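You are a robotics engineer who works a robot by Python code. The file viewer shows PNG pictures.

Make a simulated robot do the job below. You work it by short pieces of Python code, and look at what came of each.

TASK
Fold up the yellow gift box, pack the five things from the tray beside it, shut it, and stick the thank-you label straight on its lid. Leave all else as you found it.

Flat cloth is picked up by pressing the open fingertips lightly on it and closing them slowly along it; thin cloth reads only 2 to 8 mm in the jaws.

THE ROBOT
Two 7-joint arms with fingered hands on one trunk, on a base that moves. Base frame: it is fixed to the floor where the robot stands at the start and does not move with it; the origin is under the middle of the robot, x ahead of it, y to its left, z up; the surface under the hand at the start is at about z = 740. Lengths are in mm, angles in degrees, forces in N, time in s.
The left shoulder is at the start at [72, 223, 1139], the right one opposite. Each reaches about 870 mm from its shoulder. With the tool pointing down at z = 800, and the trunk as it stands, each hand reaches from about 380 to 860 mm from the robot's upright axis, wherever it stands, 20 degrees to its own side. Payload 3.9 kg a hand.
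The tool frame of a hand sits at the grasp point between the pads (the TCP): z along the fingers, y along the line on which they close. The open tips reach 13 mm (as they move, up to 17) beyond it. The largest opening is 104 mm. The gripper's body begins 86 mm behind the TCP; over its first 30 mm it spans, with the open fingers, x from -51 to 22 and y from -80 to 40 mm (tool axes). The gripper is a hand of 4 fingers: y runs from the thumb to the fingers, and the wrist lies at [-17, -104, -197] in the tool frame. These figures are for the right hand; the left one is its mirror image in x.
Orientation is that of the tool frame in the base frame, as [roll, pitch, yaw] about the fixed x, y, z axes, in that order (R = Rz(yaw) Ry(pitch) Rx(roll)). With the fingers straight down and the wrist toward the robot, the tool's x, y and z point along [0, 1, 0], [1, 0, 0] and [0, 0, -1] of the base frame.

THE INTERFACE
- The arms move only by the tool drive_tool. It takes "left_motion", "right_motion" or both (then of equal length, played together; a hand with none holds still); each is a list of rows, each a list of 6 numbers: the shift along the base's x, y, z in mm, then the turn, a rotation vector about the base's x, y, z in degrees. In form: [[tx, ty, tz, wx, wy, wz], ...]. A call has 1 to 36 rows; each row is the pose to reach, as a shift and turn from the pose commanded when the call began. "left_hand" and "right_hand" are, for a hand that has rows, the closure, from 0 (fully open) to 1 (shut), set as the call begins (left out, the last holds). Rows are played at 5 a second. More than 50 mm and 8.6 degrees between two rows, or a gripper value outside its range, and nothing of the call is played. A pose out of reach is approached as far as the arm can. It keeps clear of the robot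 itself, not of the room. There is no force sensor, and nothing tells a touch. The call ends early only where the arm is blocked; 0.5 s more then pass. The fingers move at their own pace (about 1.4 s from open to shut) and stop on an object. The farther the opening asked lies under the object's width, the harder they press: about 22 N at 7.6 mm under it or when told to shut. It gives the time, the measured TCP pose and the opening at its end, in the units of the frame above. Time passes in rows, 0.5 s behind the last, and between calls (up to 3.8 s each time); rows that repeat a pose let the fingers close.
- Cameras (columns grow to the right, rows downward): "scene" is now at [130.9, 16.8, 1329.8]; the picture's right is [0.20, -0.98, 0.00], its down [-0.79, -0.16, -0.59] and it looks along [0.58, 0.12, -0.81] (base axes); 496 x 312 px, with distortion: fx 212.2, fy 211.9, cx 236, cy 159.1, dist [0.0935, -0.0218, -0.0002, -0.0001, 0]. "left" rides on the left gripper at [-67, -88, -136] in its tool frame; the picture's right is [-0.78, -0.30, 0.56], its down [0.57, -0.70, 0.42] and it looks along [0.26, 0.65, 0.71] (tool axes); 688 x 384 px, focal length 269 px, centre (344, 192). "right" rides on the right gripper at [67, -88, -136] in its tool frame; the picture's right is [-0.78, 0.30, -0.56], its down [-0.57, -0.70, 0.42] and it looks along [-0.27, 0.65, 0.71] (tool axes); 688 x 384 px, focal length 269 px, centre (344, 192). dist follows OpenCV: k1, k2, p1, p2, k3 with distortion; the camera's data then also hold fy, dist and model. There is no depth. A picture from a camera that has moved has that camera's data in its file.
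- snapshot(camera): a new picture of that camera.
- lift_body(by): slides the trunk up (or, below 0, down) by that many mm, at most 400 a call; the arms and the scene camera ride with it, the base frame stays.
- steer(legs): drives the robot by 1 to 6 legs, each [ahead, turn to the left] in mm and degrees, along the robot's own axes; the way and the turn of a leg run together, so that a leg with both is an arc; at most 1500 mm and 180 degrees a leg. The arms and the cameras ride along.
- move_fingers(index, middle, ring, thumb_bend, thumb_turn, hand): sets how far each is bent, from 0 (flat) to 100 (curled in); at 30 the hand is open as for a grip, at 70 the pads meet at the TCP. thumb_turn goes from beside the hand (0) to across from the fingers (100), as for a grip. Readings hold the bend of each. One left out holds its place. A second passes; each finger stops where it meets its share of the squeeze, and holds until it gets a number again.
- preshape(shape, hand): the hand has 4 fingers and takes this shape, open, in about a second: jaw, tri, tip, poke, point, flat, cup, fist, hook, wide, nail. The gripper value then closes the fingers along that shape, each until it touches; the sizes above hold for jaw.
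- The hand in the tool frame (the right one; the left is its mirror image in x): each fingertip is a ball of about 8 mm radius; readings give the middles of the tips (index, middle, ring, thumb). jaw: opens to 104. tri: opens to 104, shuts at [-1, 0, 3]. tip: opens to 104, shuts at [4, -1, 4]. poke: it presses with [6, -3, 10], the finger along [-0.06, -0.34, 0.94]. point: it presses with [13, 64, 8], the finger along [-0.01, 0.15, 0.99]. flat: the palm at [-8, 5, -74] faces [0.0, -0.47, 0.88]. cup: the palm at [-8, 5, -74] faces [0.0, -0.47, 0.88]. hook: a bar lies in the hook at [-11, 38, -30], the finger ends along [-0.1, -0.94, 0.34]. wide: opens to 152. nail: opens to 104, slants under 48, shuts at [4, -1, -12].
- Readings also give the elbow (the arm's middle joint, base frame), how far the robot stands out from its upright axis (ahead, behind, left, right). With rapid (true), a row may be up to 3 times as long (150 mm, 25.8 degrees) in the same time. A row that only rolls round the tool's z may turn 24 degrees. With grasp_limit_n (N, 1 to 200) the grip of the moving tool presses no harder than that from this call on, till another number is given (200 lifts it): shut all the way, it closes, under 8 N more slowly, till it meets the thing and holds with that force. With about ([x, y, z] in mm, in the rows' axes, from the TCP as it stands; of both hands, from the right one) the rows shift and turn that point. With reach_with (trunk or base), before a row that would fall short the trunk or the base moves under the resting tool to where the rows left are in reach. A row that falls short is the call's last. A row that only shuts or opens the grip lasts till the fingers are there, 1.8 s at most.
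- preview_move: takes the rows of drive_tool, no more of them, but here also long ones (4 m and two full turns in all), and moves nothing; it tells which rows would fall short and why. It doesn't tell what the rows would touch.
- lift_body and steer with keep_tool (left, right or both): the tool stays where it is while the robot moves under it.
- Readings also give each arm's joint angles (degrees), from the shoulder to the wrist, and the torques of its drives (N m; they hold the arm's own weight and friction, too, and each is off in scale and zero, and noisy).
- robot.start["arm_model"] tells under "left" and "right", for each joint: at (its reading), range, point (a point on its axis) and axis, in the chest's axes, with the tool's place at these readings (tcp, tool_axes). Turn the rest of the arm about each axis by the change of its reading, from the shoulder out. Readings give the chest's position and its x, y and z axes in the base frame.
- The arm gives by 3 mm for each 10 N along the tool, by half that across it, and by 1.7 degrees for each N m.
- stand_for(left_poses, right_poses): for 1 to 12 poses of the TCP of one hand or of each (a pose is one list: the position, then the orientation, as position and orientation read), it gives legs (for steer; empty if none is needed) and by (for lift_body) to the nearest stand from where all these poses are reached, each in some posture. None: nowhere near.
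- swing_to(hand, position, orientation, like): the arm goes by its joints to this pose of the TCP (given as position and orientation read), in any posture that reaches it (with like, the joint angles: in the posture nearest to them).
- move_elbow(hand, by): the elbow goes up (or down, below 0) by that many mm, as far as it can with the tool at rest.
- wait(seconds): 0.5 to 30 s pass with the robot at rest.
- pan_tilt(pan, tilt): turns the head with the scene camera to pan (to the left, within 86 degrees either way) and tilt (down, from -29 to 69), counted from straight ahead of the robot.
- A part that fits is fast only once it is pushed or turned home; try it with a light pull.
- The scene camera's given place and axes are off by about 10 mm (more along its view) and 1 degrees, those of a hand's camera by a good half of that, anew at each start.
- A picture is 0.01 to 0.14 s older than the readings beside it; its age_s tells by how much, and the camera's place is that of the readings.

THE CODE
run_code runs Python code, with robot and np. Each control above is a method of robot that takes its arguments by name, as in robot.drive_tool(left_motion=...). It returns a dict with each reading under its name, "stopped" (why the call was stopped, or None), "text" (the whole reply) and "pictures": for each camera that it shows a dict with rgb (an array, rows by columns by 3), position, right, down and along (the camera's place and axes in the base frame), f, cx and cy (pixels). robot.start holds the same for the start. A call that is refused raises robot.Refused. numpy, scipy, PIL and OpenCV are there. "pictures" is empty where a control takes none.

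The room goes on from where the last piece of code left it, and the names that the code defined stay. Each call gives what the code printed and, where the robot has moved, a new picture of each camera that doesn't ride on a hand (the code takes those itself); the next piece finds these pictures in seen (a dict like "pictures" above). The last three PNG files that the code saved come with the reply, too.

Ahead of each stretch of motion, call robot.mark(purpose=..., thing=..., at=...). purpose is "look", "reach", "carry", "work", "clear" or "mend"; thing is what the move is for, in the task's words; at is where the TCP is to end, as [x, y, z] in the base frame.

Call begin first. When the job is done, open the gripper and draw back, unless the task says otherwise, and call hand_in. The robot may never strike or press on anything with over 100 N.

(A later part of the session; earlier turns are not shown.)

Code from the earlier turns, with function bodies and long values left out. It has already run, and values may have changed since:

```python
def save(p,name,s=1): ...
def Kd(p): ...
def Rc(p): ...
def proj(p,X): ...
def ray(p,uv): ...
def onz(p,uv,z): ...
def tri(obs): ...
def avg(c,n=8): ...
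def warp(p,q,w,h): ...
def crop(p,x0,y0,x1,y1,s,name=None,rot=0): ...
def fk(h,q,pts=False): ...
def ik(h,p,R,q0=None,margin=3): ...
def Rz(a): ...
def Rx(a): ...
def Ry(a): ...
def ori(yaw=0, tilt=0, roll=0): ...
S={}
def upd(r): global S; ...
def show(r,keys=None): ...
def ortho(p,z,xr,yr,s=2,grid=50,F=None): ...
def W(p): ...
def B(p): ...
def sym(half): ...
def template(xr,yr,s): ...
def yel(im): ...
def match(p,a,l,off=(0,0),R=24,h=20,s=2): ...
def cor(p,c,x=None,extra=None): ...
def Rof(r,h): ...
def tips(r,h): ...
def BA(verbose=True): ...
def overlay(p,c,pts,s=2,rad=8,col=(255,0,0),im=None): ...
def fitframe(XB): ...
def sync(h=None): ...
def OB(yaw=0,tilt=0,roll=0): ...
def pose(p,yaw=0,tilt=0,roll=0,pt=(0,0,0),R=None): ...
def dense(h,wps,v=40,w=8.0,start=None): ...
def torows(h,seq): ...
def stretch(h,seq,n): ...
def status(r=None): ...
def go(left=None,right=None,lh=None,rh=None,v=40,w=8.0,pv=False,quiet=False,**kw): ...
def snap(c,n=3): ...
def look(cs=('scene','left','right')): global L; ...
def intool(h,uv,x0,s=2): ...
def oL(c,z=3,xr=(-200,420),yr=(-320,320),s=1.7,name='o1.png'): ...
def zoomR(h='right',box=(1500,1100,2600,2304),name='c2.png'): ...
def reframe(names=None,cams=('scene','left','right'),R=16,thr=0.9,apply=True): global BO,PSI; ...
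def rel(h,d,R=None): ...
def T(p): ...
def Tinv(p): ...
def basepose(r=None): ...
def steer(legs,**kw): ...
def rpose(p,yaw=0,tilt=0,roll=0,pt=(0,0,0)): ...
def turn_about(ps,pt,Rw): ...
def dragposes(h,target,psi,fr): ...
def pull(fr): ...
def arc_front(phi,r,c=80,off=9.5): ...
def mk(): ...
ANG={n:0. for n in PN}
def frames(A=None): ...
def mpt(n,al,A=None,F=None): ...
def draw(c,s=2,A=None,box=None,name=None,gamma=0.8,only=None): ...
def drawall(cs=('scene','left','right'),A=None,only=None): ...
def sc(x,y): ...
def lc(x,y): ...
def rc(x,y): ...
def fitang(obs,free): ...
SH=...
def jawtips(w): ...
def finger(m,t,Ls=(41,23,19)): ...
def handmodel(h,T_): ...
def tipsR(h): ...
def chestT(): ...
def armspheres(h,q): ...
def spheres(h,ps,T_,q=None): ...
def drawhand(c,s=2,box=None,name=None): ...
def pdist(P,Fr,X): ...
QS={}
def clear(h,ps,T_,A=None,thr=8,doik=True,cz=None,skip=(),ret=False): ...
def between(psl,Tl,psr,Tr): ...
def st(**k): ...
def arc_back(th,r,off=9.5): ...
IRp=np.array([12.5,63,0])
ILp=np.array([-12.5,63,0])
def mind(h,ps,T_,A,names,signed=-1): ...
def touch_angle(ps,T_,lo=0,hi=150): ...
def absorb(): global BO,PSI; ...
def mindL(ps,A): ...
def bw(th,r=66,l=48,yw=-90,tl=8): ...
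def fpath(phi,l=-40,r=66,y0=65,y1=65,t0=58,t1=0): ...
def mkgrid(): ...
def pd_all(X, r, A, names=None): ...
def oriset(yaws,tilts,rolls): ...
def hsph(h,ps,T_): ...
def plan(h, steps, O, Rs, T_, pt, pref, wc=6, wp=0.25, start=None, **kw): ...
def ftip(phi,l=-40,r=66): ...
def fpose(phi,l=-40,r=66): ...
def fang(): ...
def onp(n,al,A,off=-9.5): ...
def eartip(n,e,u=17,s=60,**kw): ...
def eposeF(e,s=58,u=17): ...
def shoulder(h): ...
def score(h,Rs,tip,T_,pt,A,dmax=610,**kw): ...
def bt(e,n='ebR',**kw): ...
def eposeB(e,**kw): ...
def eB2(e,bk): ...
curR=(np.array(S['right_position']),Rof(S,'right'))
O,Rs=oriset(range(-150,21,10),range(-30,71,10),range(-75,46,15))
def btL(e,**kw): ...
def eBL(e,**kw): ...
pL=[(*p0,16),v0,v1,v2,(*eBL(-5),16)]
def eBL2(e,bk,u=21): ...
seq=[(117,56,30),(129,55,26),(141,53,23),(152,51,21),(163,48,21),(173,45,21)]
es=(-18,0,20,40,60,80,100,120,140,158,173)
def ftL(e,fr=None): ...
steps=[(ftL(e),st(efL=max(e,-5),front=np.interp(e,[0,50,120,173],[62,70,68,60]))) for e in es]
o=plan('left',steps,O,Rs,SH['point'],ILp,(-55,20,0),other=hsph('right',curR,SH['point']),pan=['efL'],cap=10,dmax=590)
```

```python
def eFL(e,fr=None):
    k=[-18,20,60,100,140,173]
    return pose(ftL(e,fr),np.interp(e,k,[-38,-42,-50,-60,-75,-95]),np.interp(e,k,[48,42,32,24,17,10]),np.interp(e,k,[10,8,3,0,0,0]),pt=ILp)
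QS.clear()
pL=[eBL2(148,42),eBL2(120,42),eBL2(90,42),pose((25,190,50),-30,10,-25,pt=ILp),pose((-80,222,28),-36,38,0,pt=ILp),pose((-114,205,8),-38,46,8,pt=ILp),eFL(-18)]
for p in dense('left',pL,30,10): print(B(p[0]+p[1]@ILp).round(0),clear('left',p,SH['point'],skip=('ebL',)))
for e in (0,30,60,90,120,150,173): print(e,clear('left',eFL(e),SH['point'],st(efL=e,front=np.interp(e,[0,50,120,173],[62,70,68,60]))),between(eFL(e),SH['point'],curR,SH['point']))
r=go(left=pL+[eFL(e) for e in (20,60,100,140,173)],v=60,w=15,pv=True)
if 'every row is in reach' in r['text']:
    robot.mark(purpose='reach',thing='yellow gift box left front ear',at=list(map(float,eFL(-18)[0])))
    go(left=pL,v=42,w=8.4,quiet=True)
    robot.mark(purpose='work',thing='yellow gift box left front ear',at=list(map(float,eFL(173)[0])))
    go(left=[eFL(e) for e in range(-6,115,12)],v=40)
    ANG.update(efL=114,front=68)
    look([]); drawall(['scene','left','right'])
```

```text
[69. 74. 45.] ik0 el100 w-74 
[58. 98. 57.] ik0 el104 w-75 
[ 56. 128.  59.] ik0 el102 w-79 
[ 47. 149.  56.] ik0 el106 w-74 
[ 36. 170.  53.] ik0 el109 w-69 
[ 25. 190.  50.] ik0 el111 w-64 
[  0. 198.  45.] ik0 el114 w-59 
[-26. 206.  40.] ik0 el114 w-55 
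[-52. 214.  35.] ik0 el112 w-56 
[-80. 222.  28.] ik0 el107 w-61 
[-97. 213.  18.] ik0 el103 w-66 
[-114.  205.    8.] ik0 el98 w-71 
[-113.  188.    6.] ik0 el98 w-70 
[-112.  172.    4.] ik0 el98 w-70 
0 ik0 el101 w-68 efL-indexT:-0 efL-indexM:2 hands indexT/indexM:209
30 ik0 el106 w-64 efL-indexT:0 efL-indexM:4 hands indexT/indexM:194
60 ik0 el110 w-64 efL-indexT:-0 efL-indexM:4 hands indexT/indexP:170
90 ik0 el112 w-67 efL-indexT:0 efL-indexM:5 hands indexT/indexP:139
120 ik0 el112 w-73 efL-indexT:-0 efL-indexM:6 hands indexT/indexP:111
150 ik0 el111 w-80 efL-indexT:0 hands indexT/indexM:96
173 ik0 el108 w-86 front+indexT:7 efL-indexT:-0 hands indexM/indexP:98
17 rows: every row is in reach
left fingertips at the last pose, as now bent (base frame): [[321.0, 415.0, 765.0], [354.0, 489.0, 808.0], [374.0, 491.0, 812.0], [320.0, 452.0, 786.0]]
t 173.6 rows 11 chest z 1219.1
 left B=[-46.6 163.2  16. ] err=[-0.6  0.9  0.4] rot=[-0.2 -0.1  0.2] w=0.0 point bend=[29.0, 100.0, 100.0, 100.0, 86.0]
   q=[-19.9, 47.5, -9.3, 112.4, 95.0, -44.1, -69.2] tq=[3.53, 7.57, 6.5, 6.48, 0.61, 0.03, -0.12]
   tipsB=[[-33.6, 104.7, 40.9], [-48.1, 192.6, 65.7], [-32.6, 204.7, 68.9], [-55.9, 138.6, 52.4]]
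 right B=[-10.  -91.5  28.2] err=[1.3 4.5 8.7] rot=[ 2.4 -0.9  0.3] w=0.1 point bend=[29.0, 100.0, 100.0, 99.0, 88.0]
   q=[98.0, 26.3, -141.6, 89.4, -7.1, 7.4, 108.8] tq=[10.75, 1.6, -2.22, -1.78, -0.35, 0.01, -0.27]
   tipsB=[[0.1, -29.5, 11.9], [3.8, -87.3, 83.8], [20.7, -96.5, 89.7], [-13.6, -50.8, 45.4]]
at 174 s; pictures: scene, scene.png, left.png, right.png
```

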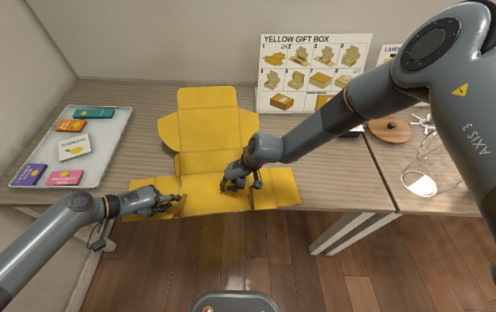

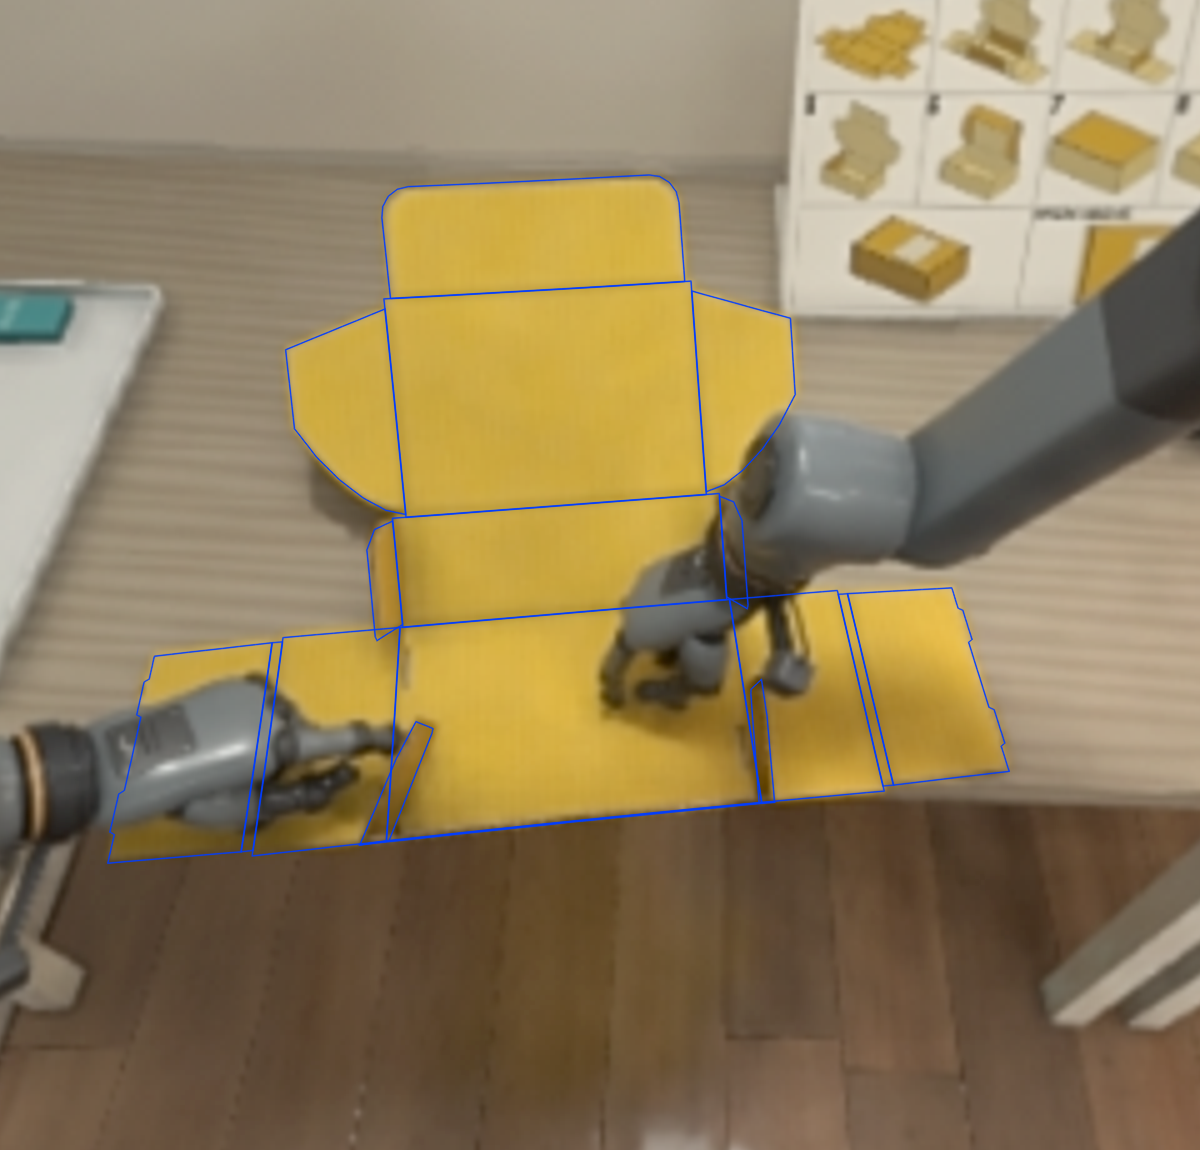

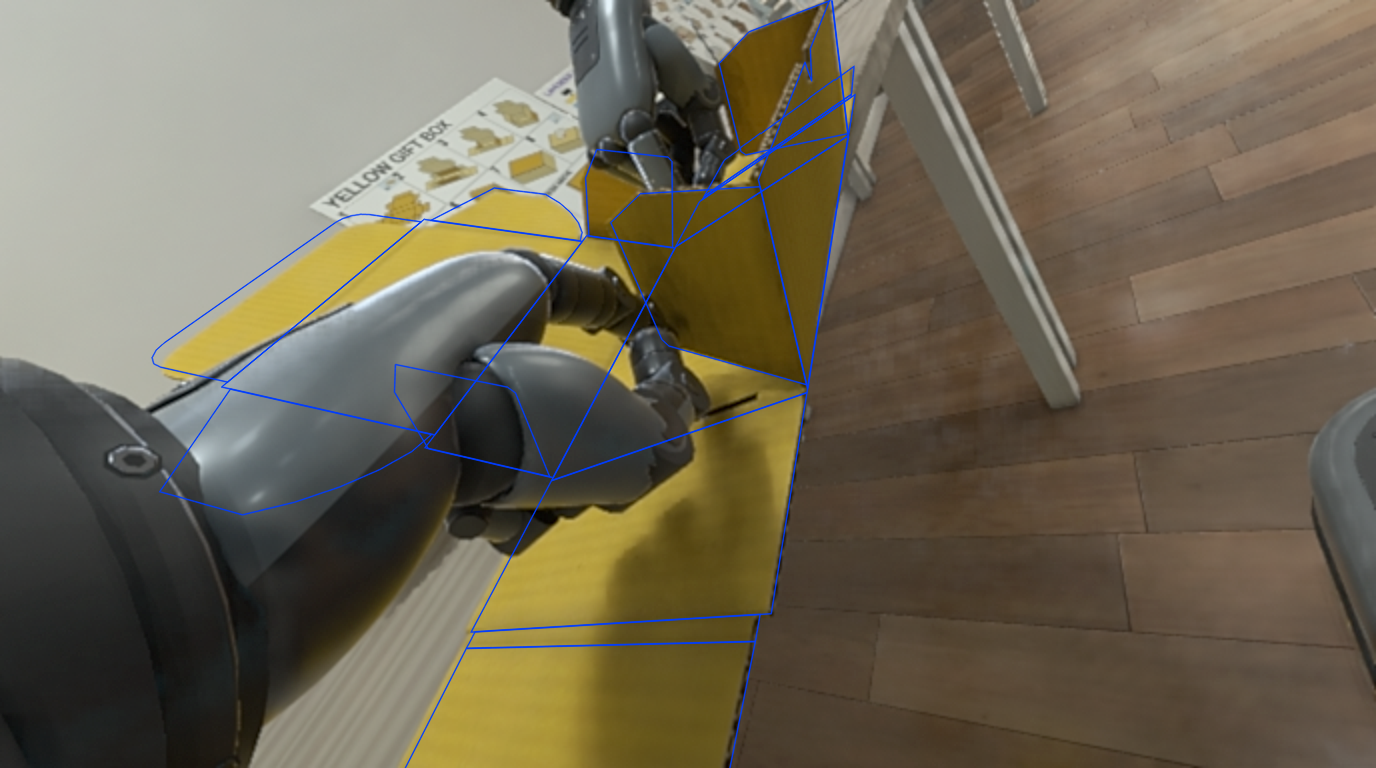

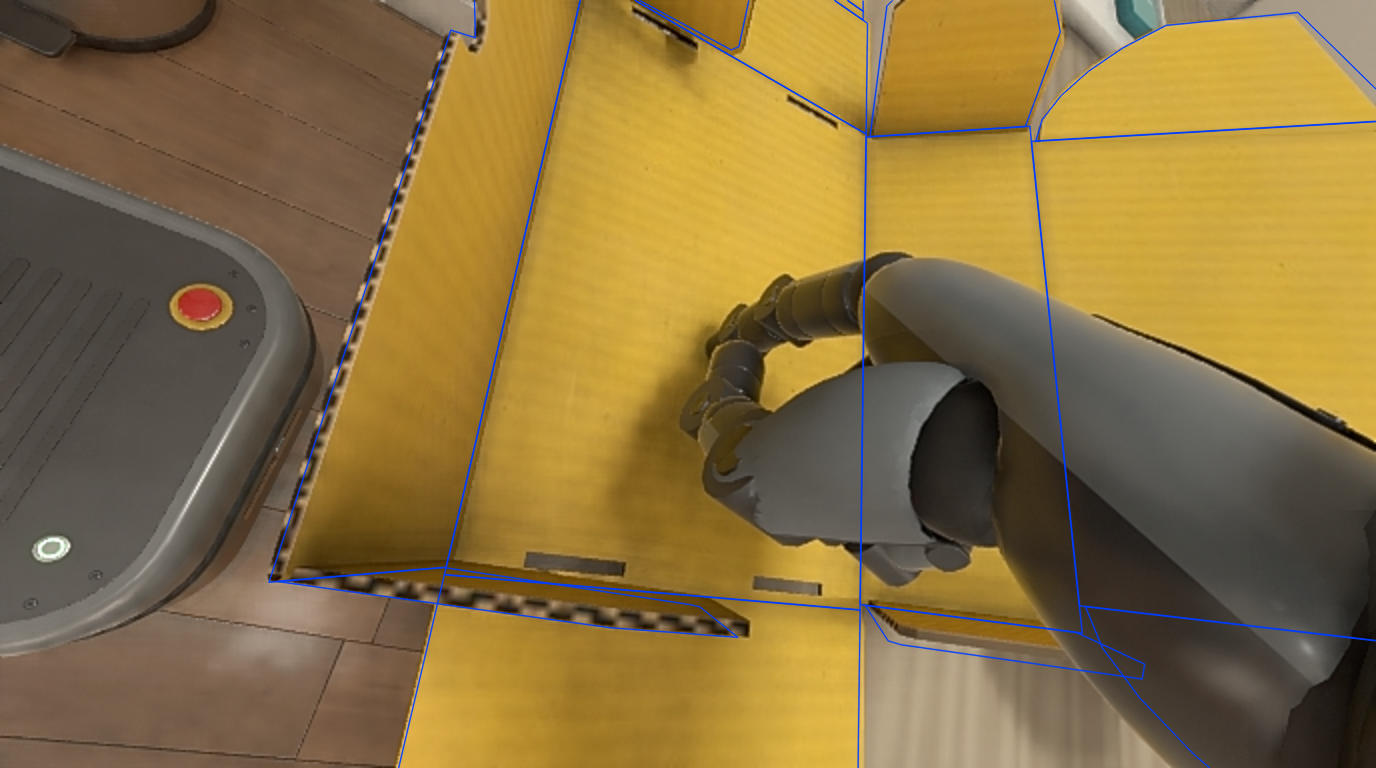

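```python
go(left=[eFL(e) for e in (126,138,150,162,173)],v=40,w=8.5)
robot.mark(purpose='clear',thing='yellow gift box left front ear',at=list(map(float,eFL(75,61)[0])))
go(left=[eFL(e,61) for e in (150,125,100,72)],v=40,w=8.5)
ANG.update(efL=88,front=60)
look([]); drawall(['scene','left','right'])
```

```text
t 175.1 rows 5 chest z 1219.2
 left B=[-55.3 124.4  14.7] err=[0.7 1.6 1. ] rot=[-0.2  0.1  0.5] w=96.0 point bend=[29.0, 100.0, 100.0, 100.0, 86.0]
   q=[-1.0, 51.3, -23.6, 108.9, 90.1, -63.0, -72.0] tq=[5.94, 7.52, 5.95, 6.3, 0.53, -0.27, -0.07]
   tipsB=[[-73.4, 63.5, 25.8], [-42.9, 140.2, 68.9], [-23.4, 142.3, 72.8], [-76.0, 100.6, 46.7]]
 right B=[ -9.9 -91.2  28. ] err=[1.4 4.8 8.5] rot=[ 2.4 -0.9  0.3] w=96.0 point bend=[30.0, 100.0, 100.0, 99.0, 88.0]
   q=[98.0, 26.2, -141.7, 89.3, -7.1, 7.4, 108.8] tq=[10.17, 2.49, -2.32, -2.35, -0.44, 0.08, -0.37]
   tipsB=[[0.5, -30.8, 12.4], [3.9, -87.0, 83.6], [20.8, -96.2, 89.5], [-13.5, -50.5, 45.2]]
t 177.9 rows 8 chest z 1217.5
 left B=[-65.8 197.2  12. ] err=[-1.8 -0.8  0.6] rot=[0.2 0.  0. ] w=0.0 point bend=[30.0, 100.0, 100.0, 100.0, 86.0]
   q=[-31.7, 40.1, 0.2, 113.0, 104.9, -39.5, -82.8] tq=[0.74, 8.16, 5.72, 6.97, 0.54, 0.05, -0.02]
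   tipsB=[[-45.3, 145.5, 41.7], [-78.5, 229.7, 58.1], [-66.2, 245.0, 61.4], [-73.9, 174.3, 49.8]]
 right B=[-10.  -91.6  28.1] err=[1.3 4.4 8.6] rot=[ 2.6 -0.8  0.3] w=96.0 point bend=[30.0, 100.0, 100.0, 99.0, 88.0]
   q=[98.1, 26.4, -141.6, 89.5, -7.1, 7.5, 108.8] tq=[10.47, 2.0, -2.36, -2.21, -0.41, -0.07, -0.32]
   tipsB=[[0.5, -30.1, 12.2], [3.9, -87.5, 83.7], [20.8, -96.7, 89.5], [-13.5, -50.9, 45.4]]
at 178 s; pictures: scene, scene.png, left.png, right.png
```

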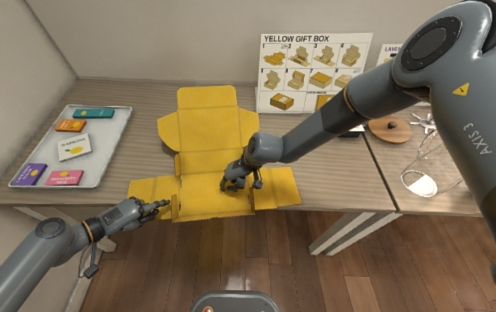

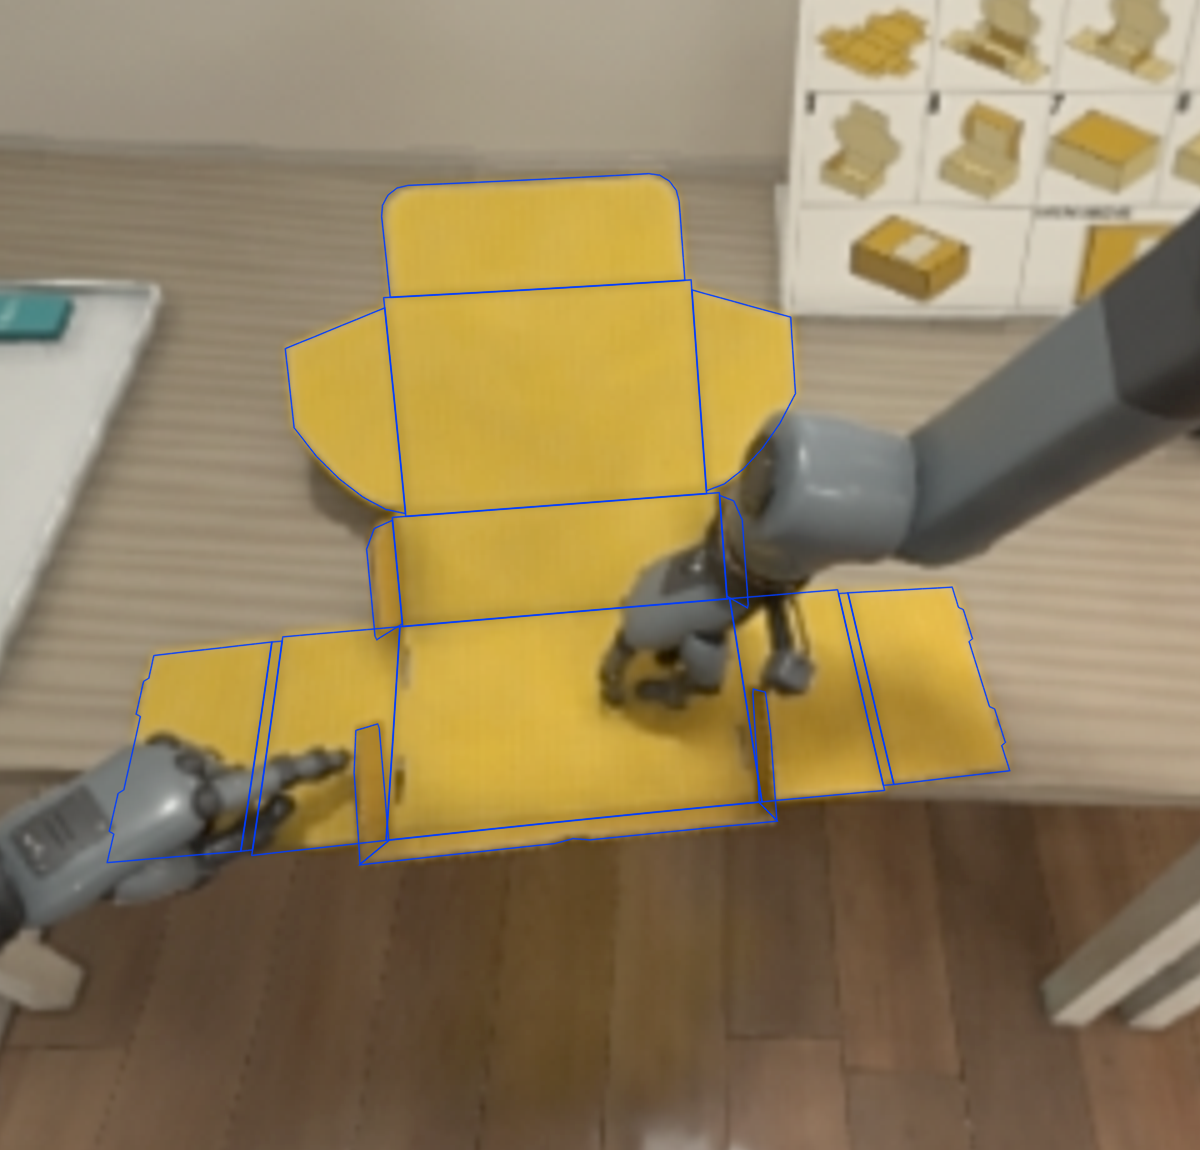

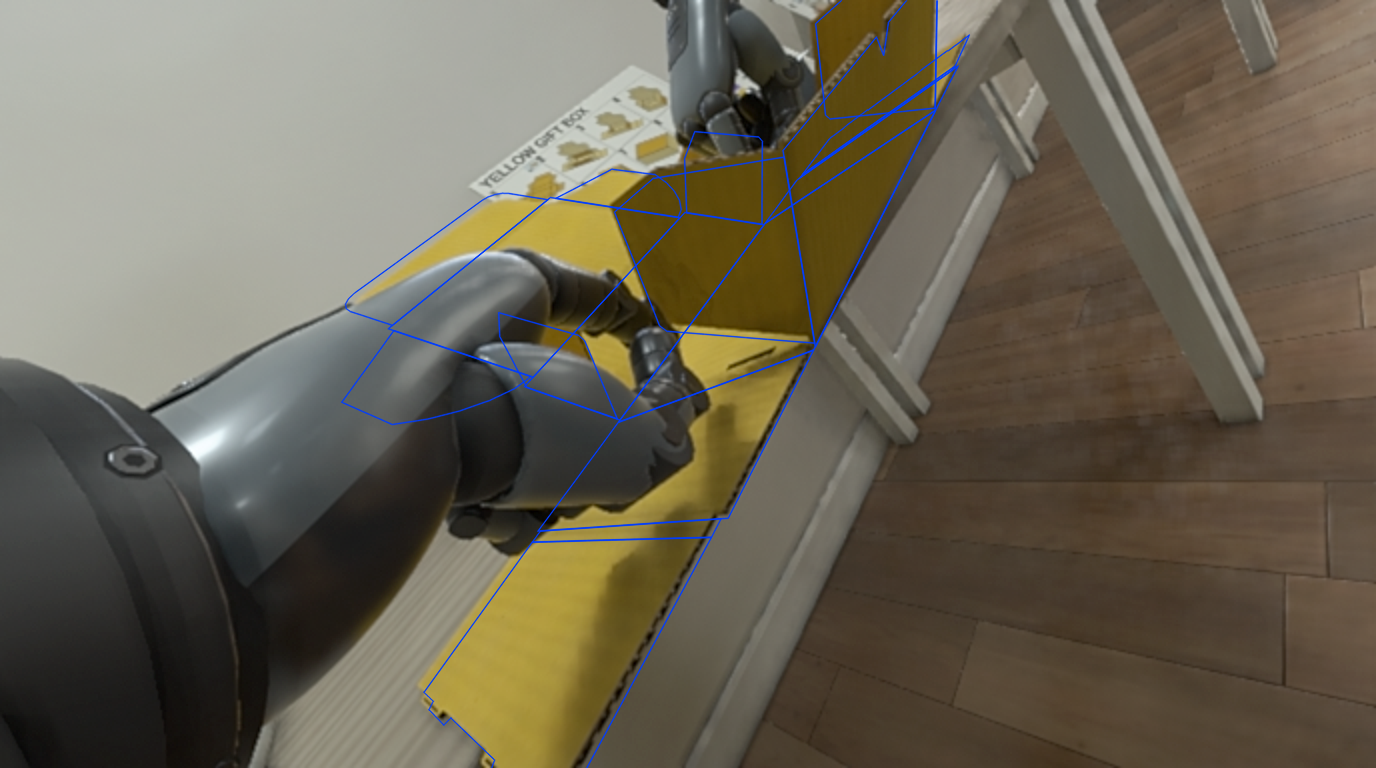

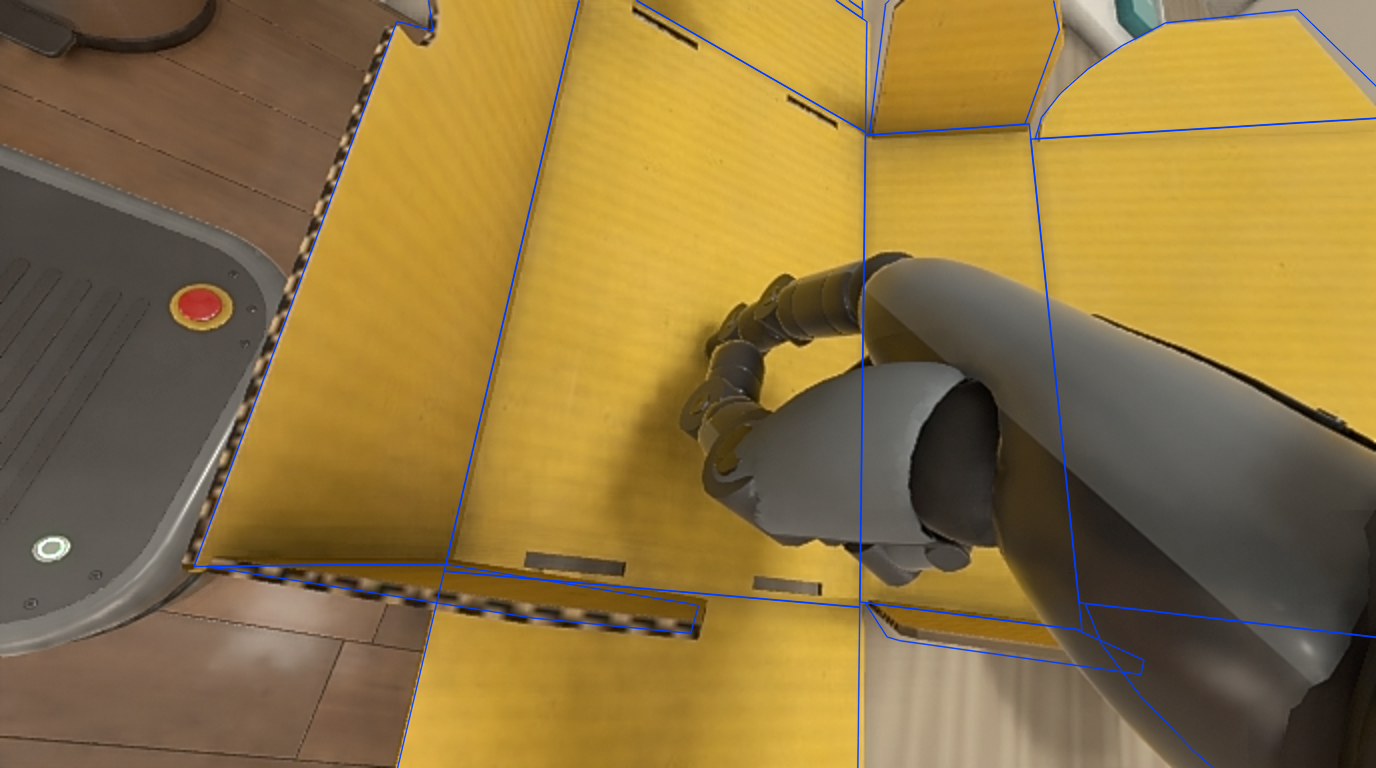

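```python
ANG.update(front=59,back=39,ebR=88)
def sd(s,sig=0,rho=0,**k): return st(**{'side'+s:sig,'br'+s:rho/2,'ro'+s:rho/2},**k)
O,Rs=oriset(range(-20,111,5),range(-25,-9,5),range(-20,21,5))
for tp in[(0,165,11),(10,165,11),(10,158,11),(20,165,11),(30,165,11)]:
    c=np.minimum(score('right',Rs,tp,SH['point'],IRp,sd('L',0,105),cap=20,soft=()),score('right',Rs,tp,SH['point'],IRp,sd('L',0,0),cap=20,soft=()))
    c2=c-np.abs(O[:,2])*.15; i=np.argsort(-c2)[:4]; print(tp,[(O[j].tolist(),round(c[j],1)) for j in i])
O,Rs=oriset(range(-110,21,10),range(-10,91,10),range(-45,61,15))
def rtip(s,sig,rho,a=-45,r=66,off=-9.5): sl=1 if s=='L' else -1; return onp('ro'+s,(a,sl*(208+r)),sd(s,sig,rho),off)
rhos=(-10,15,35,55,75,90,105)
steps=[(rtip('L',0,r_),sd('L',0,max(r_,0))) for r_ in rhos]
o=plan('left',steps,O,Rs,SH['point'],ILp,(-50,50,10),pan=['roL'],cap=10,dmax=590)
```

```text
(0, 165, 11) [([110.0, -25.0, -15.0], np.float64(7.3)), ([105.0, -25.0, -15.0], np.float64(5.9)), ([110.0, -20.0, -15.0], np.float64(5.6)), ([105.0, -20.0, -15.0], np.float64(5.4))]
(10, 165, 11) [([20.0, -25.0, 0.0], np.float64(5.7)), ([110.0, -25.0, -20.0], np.float64(8.7)), ([15.0, -25.0, 0.0], np.float64(4.8)), ([105.0, -25.0, -20.0], np.float64(7.2))]
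(10, 158, 11) [([10.0, -25.0, -5.0], np.float64(4.5)), ([20.0, -25.0, -5.0], np.float64(4.0)), ([105.0, -25.0, -20.0], np.float64(6.1)), ([100.0, -25.0, -20.0], np.float64(6.1))]
(20, 165, 11) [([10.0, -25.0, 0.0], np.float64(8.7)), ([5.0, -25.0, 0.0], np.float64(8.4)), ([15.0, -25.0, 5.0], np.float64(8.7)), ([10.0, -25.0, 5.0], np.float64(8.6))]
(30, 165, 11) [([0.0, -25.0, 5.0], np.float64(11.1)), ([10.0, -20.0, 0.0], np.float64(9.6)), ([5.0, -20.0, 0.0], np.float64(9.5)), ([5.0, -25.0, 0.0], np.float64(9.4))]
[-45. 274. -20.] [-30.  50. -45.] 7.4 best 10.0
[-45. 276.  10.] [-40.  60. -45.] 4.5 best 5.9
[-45. 269.  34.] [-40.  60. -45.] 10.0 best 10.0
[-45. 255.  54.] [-40.  60. -45.] 10.0 best 10.0
[-45. 235.  68.] [-40.  60. -45.] 10.0 best 10.0
[-45. 217.  73.] [-40.  60. -45.] 10.0 best 10.0
[-45. 199.  74.] [-40.  60. -45.] 10.0 best 10.0
at 178 s; pictures: none, as the robot has not moved
```

```python
holdR=pose((26,166,0),12,-22,2,pt=IRp)
O,Rs=oriset(range(-110,21,10),range(10,101,10),range(-60,61,15))
rhos=(-10,5,20,35,55,75,90,105)
steps=[(rtip('L',0,r_,a=-50,r=68),sd('L',0,max(r_,0))) for r_ in rhos]
o=plan('left',steps,O,Rs,SH['point'],ILp,(-60,60,0),pan=['roL'],cap=10,dmax=590,other=hsph('right',holdR,SH['point']),wp=.4)
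QS.clear()
for (tp,A),oo in zip(steps,o): p=pose(tp,*oo,pt=ILp); print(clear('left',p,SH['point'],A,thr=8),between(p,SH['point'],holdR,SH['point']))
pR=[pose((0,-30,30),68,-18,pt=IRp),pose((14,70,75),45,-20,0,pt=IRp),pose((24,150,75),20,-22,0,pt=IRp),pose((26,166,22),12,-22,2,pt=IRp),(*holdR,11)]
for p in dense('right',pR,30,10): print(B(p[0]+p[1]@IRp).round(0),clear('right',p,SH['point'],thr=10))
r=go(right=pR,pv=True)
```

```text
[-50. 275. -20.] [-30.  60. -60.] 10.0 best 10.0
[-50. 279.  -2.] [-40.  70. -60.] 7.5 best 7.5
[-50. 277.  17.] [-40.  70. -60.] 10.0 best 10.0
[-50. 271.  35.] [-40.  70. -45.] 10.0 best 10.0
[-50. 256.  55.] [-40.  70. -45.] 10.0 best 10.0
[-50. 235.  70.] [-40.  70. -45.] 10.0 best 10.0
[-50. 217.  75.] [-40.  70. -45.] 10.0 best 10.0
[-50. 198.  76.] [-40.  70. -45.] 10.0 best 10.0
ik0 el63 w-69 roL-indexM:7 roL-indexT:7 hands indexT/thumbT:118
ik0 el60 w-74 roL-indexT:-2 roL-indexM:-0 hands indexT/thumbT:114
ik0 el68 w-71 roL-indexT:0 roL-indexM:3 hands indexT/thumbT:108
ik0 el67 w-75 roL-indexT:0 roL-indexM:5 hands indexT/thumbP:100
ik0 el76 w-71 roL-indexT:0 hands indexT/thumbP:85
ik0 el83 w-67 roL-indexT:0 hands indexT/thumbB:65
ik0 el86 w-65 roL-indexT:0 hands indexT/thumbB:48
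ik0 el88 w-64 roL-indexT:0 hands indexT/thumbB:31
[ -0. -33.  15.] ik0 el101 w-2 floor+indexT:4 TABLE indexT:7
[  0. -30.  30.] ik0 el103 w-0 
[ 4. -4. 41.] ik0 el103 w-5 
[ 7. 21. 53.] ik0 el103 w-10 
[11. 46. 64.] ik0 el103 w-14 
[14. 70. 75.] ik0 el102 w-18 
[17. 91. 75.] ik0 el99 w-22 
[ 20. 111.  75.] ik0 el95 w-26 
[ 22. 131.  75.] ik0 el91 w-30 
[ 24. 150.  75.] ik0 el87 w-35 
[ 25. 158.  49.] ik0 el82 w-34 
[ 26. 166.  22.] ik0 el76 w-33 
[ 26. 166.  11.] ik0 el75 w-33 sideL+indexT:0 TABLE indexT:3
[ 26. 166.   0.] ik0 el73 w-33 efL-middleM:8 efL-middleT:8 ebL+palm:5 ebL+ringP:6 sideL-indexT:-8 sideL+indexM:5 TABLE indexT:-8
12 rows: every row is in reach
right fingertips at the last pose, as now bent (base frame): [[424.0, 516.0, 739.0], [386.0, 481.0, 816.0], [388.0, 462.0, 821.0], [403.0, 516.0, 776.0]]
at 178 s; pictures: scene
```

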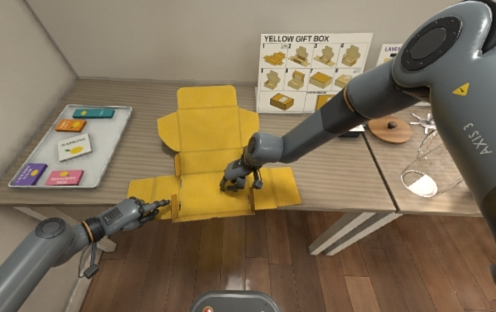

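```python
def rpL(rho):
    k=[-10,5,40,105]
    return pose(rtip('L',0,rho,a=-50,r=68),np.interp(rho,k,[-34,-38,-42,-46]),np.interp(rho,k,[66,70,66,58]),np.interp(rho,k,[-55,-55,-45,-35]),pt=ILp)
pL=[pose((-70,240,48),-45,45,-20,pt=ILp),pose((-98,290,22),-38,58,-42,pt=ILp),pose((-88,292,-18),-34,66,-55,pt=ILp),(*rpL(-9),20)]
sL=dense('left',pL,40,8.4); sR=dense('right',pR,40,8.4); n=max(len(sL),len(sR)); sL=stretch('left',sL,n); sR=stretch('right',sR,n)
QS.clear()
for a_,b_ in zip(sL,sR): print(B(a_[0]+a_[1]@ILp).round(0),clear('left',a_,SH['point']),between(a_,SH['point'],b_,SH['point']))
for r_ in(5,20,40,60,80,105): print(r_,clear('left',rpL(r_),SH['point'],sd('L',0,r_)),between(rpL(r_),SH['point'],holdR,SH['point']))
r=go(left=pL+[rpL(40),rpL(105)],right=pR,pv=True)
if 'every row is in reach' in r['text']:
    robot.mark(purpose='reach',thing='yellow gift box left roll-over',at=list(map(float,rpL(-9)[0])))
    go(left=pL,right=pR,v=40,w=8.4)
    look([]); drawall(['scene','left','right'])
```

```text
[-49. 169.  45.] ik0 el107 w-46  hands indexT/indexP:181
[-56. 192.  46.] ik0 el102 w-53  hands indexT/indexM:188
[-63. 216.  48.] ik0 el96 w-58  hands indexT/indexM:191
[-70. 240.  48.] ik0 el90 w-64  hands indexT/indexM:196
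[-76. 252.  43.] ik0 el85 w-67  hands indexT/indexT:192
[-83. 265.  37.] ik0 el80 w-70  hands indexT/indexT:189
[-90. 277.  30.] ik0 el75 w-73  hands indexT/indexT:189
[-98. 290.  22.] ik0 el69 w-75  hands indexT/indexT:190
[-94. 291.   9.] ik0 el65 w-76  hands indexT/indexT:178
[-91. 291.  -4.] ik0 el60 w-76  hands indexT/indexT:170
[-88. 292. -18.] ik0 el55 w-77  hands indexT/indexT:163
[-75. 287. -18.] ik0 el54 w-76  hands indexT/thumbT:145
[-63. 281. -19.] ik0 el54 w-75 roL-indexM:7 roL-indexT:7 hands indexT/thumbT:132
[-50. 276. -19.] ik0 el54 w-74 roL-indexM:6 roL-indexT:6 hands indexT/thumbT:118
5 ik0 el57 w-75 roL-indexT:-2 roL-indexM:-1 hands indexT/thumbT:114
20 ik0 el62 w-74 roL-indexT:-0 roL-indexM:2 hands indexT/thumbT:108
40 ik0 el69 w-73 roL-indexT:0 roL-indexM:6 hands indexT/thumbP:97
60 ik0 el78 w-70 roL-indexT:0 hands indexT/thumbP:81
80 ik0 el84 w-67 roL-indexT:0 hands indexT/thumbB:60
105 ik0 el89 w-64 roL-indexT:0 hands indexT/thumbB:31
18 rows: every row is in reach
left fingertips at the last pose, as now bent (base frame): [[348.0, 550.0, 816.0], [294.0, 614.0, 778.0], [302.0, 629.0, 767.0], [313.0, 571.0, 809.0]]
right fingertips at the last pose, as now bent (base frame): [[424.0, 516.0, 739.0], [386.0, 481.0, 816.0], [388.0, 462.0, 821.0], [403.0, 516.0, 776.0]]
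t 183.9 rows 14 chest z 1217.6
 left B=[-93.8 258.7 -60.9] err=[0.1 1.6 1.6] rot=[0.1 0.1 0.2] w=0.0 point bend=[30.0, 100.0, 100.0, 100.0, 86.0]
   q=[-18.0, 12.3, 25.3, 55.4, 141.3, -74.5, -81.7] tq=[0.81, 7.02, 2.76, 5.72, 1.18, -0.9, -0.15]
   tipsB=[[-51.8, 276.6, -17.5], [-127.8, 305.4, -60.5], [-126.5, 317.0, -76.6], [-92.2, 283.0, -23.2]]
 right B=[-26.  141.2  31.4] err=[2.4 0.4 8.3] rot=[ 0.8 -2.5 -0.5] w=96.0 point bend=[32.0, 100.0, 100.0, 99.0, 88.0]
   q=[75.0, -0.2, -100.3, 74.8, 56.7, -58.8, 86.2] tq=[7.6, -0.69, 1.36, 0.01, 0.9, 0.61, -0.26]
   tipsB=[[26.5, 165.2, 12.3], [-10.7, 130.7, 85.8], [-8.7, 111.4, 91.1], [7.2, 166.2, 46.7]]
at 184 s; pictures: scene, scene.png, left.png, right.png
```

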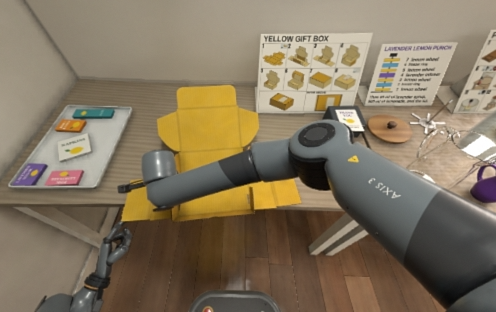

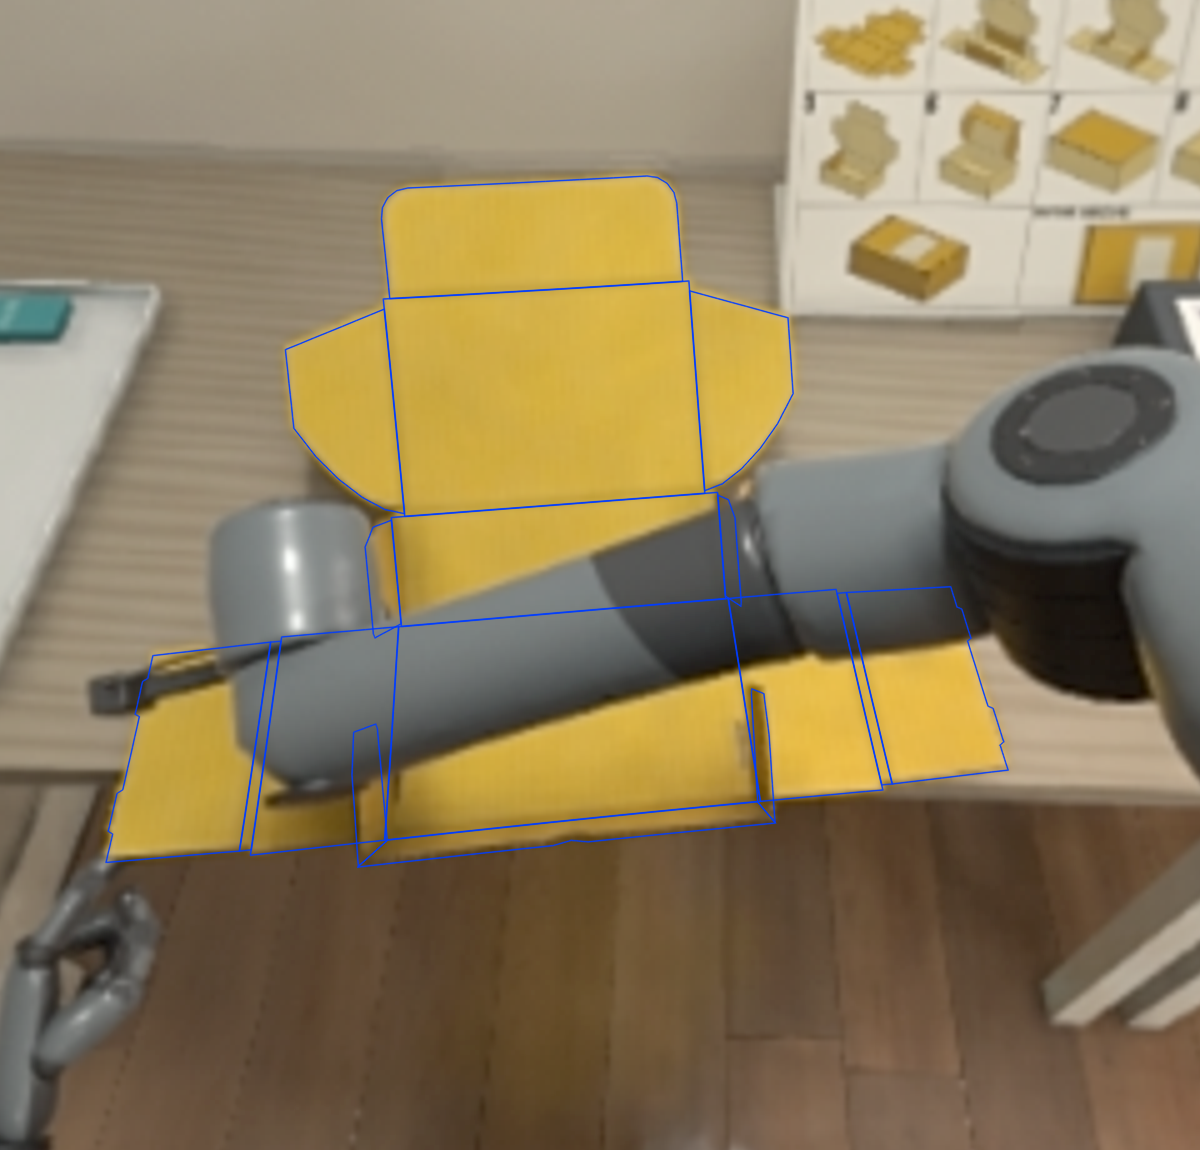

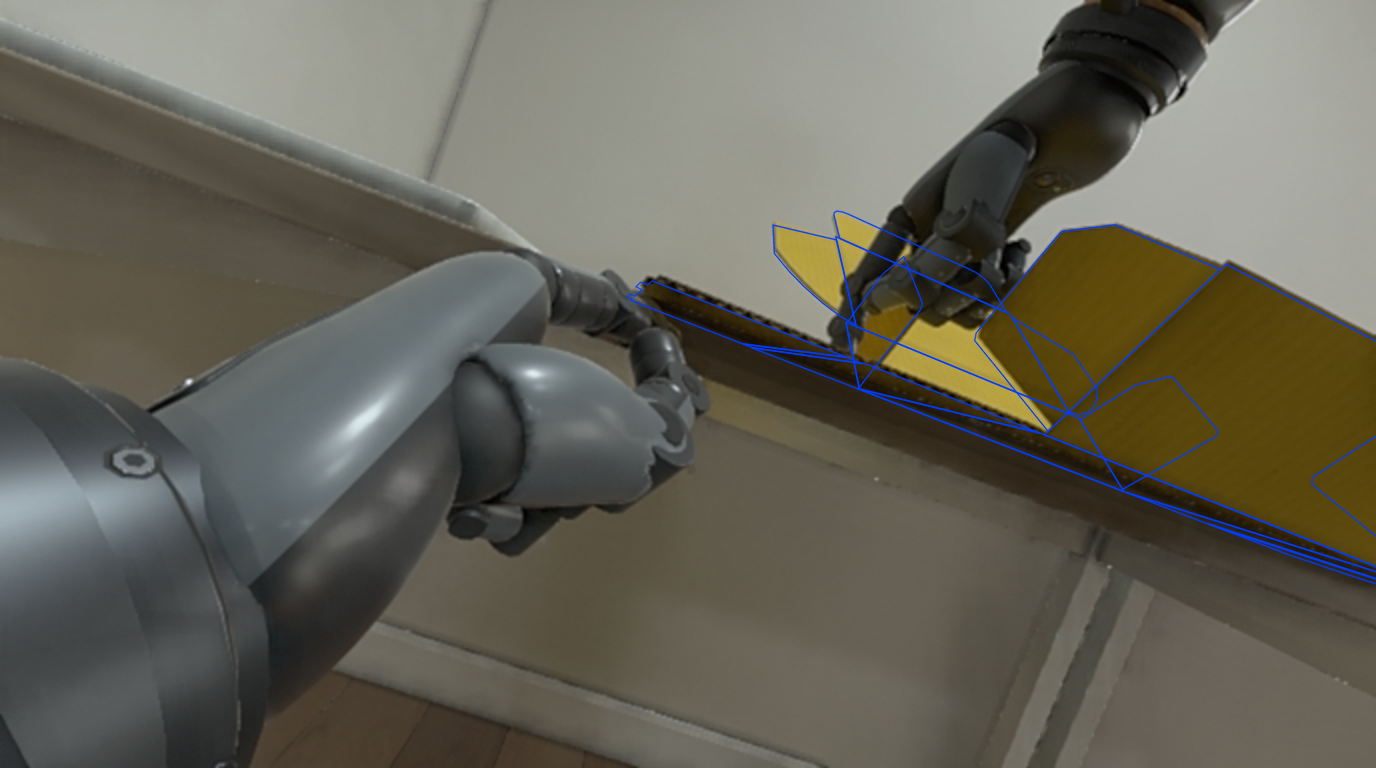

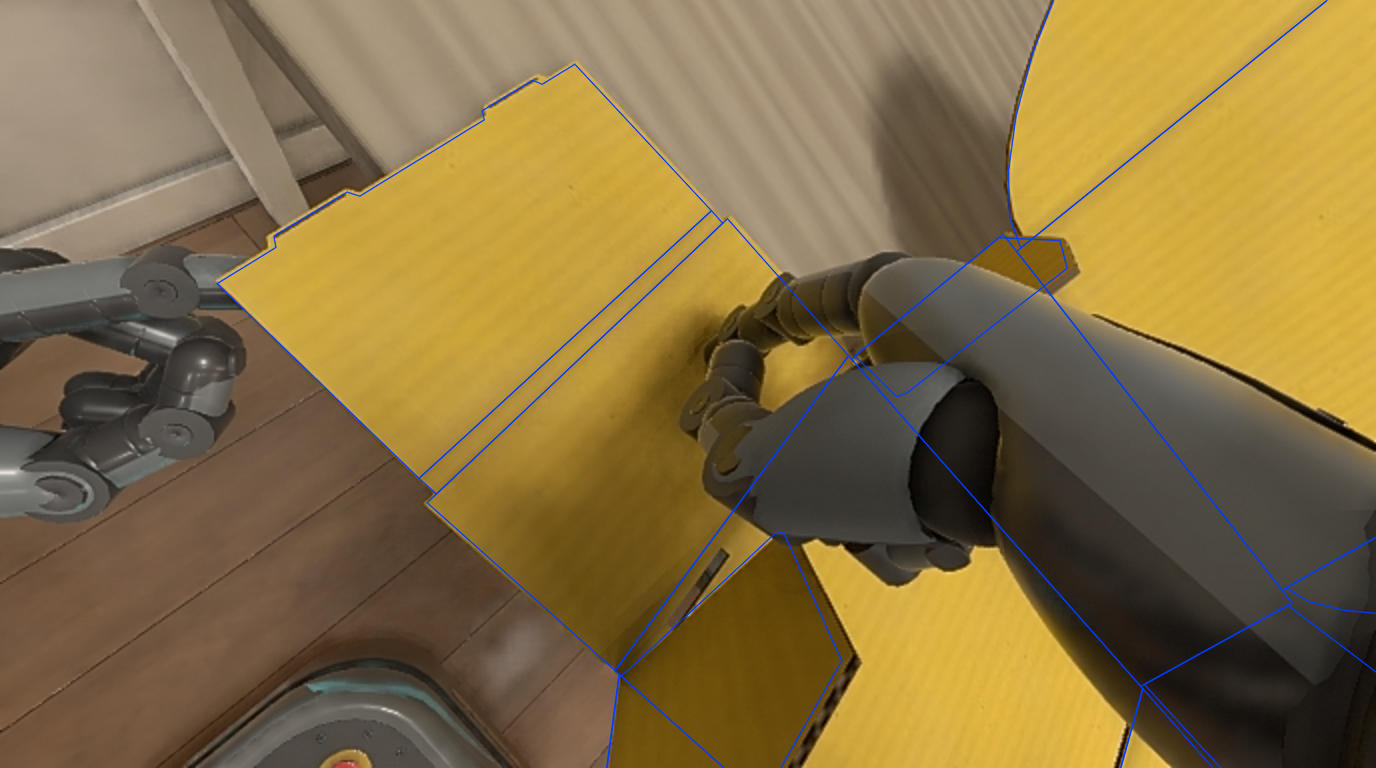

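```python
def rpL(rho,r=63):
    k=[-10,5,40,105]
    return pose(rtip('L',0,rho,a=-50,r=r),np.interp(rho,k,[-34,-38,-42,-46]),np.interp(rho,k,[66,70,66,58]),np.interp(rho,k,[-55,-55,-45,-35]),pt=ILp)
robot.mark(purpose='work',thing='yellow gift box left roll-over',at=list(map(float,rpL(108)[0])))
go(left=[rpL(r_) for r_ in (0,12,24,36,48)],v=40)
if B(tips(S,'right'))[0][2]<15.5:
    go(left=[rpL(r_) for r_ in (60,72,84,96,108)],v=40); ANG.update(brL=53,roL=53)
else: ANG.update(brL=20,roL=20)
look([]); drawall(['scene','left','right'])
```

```text
t 185.4 rows 5 chest z 1217.7
 left B=[-92.6 254.8  -3.5] err=[-2.   0.7  1.2] rot=[0.2 0.1 0.2] w=96.0 point bend=[30.0, 100.0, 100.0, 100.0, 86.0]
   q=[-24.6, 16.3, 21.9, 73.4, 139.2, -72.8, -80.8] tq=[1.14, 7.25, 4.05, 7.0, 1.71, -1.29, -0.2]
   tipsB=[[-54.0, 258.6, 46.2], [-118.9, 306.0, 1.6], [-114.0, 319.5, -12.1], [-92.0, 272.4, 37.8]]
 right B=[-28.9 142.4  31.9] err=[-0.6  1.6  8.8] rot=[ 0.8 -2.4 -0.5] w=96.0 point bend=[31.0, 100.0, 100.0, 99.0, 88.0]
   q=[75.0, -0.1, -100.4, 75.0, 56.7, -58.9, 86.3] tq=[8.56, -0.19, 1.7, -1.08, 0.45, 0.78, -0.18]
   tipsB=[[24.5, 168.0, 12.3], [-13.6, 131.9, 86.2], [-11.5, 112.6, 91.5], [4.3, 167.4, 47.1]]
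t 186.9 rows 5 chest z 1217.7
 left B=[-89.2 207.5  23.4] err=[-0.9  1.5  3.8] rot=[-0.   0.   0.4] w=0.0 point bend=[29.0, 100.0, 100.0, 100.0, 86.0]
   q=[-29.4, 17.4, 16.4, 89.7, 132.0, -65.9, -80.7] tq=[0.32, 6.2, 3.4, 6.87, 1.28, -0.94, -0.12]
   tipsB=[[-51.5, 198.0, 74.7], [-108.8, 260.2, 36.7], [-101.4, 275.1, 25.6], [-88.4, 217.6, 67.2]]
 right B=[-27.3 144.1  31.7] err=[1.1 3.3 8.6] rot=[ 0.9 -2.5 -0.3] w=0.0 point bend=[28.0, 100.0, 100.0, 99.0, 88.0]
   q=[75.0, -0.2, -100.4, 74.9, 56.6, -58.6, 86.1] tq=[8.52, 0.18, 1.2, -0.93, 0.79, 0.25, -0.22]
   tipsB=[[30.1, 169.8, 11.6], [-11.9, 133.5, 86.0], [-9.8, 114.2, 91.3], [5.9, 169.2, 47.0]]
at 187 s; pictures: scene, scene.png, left.png, right.png
```

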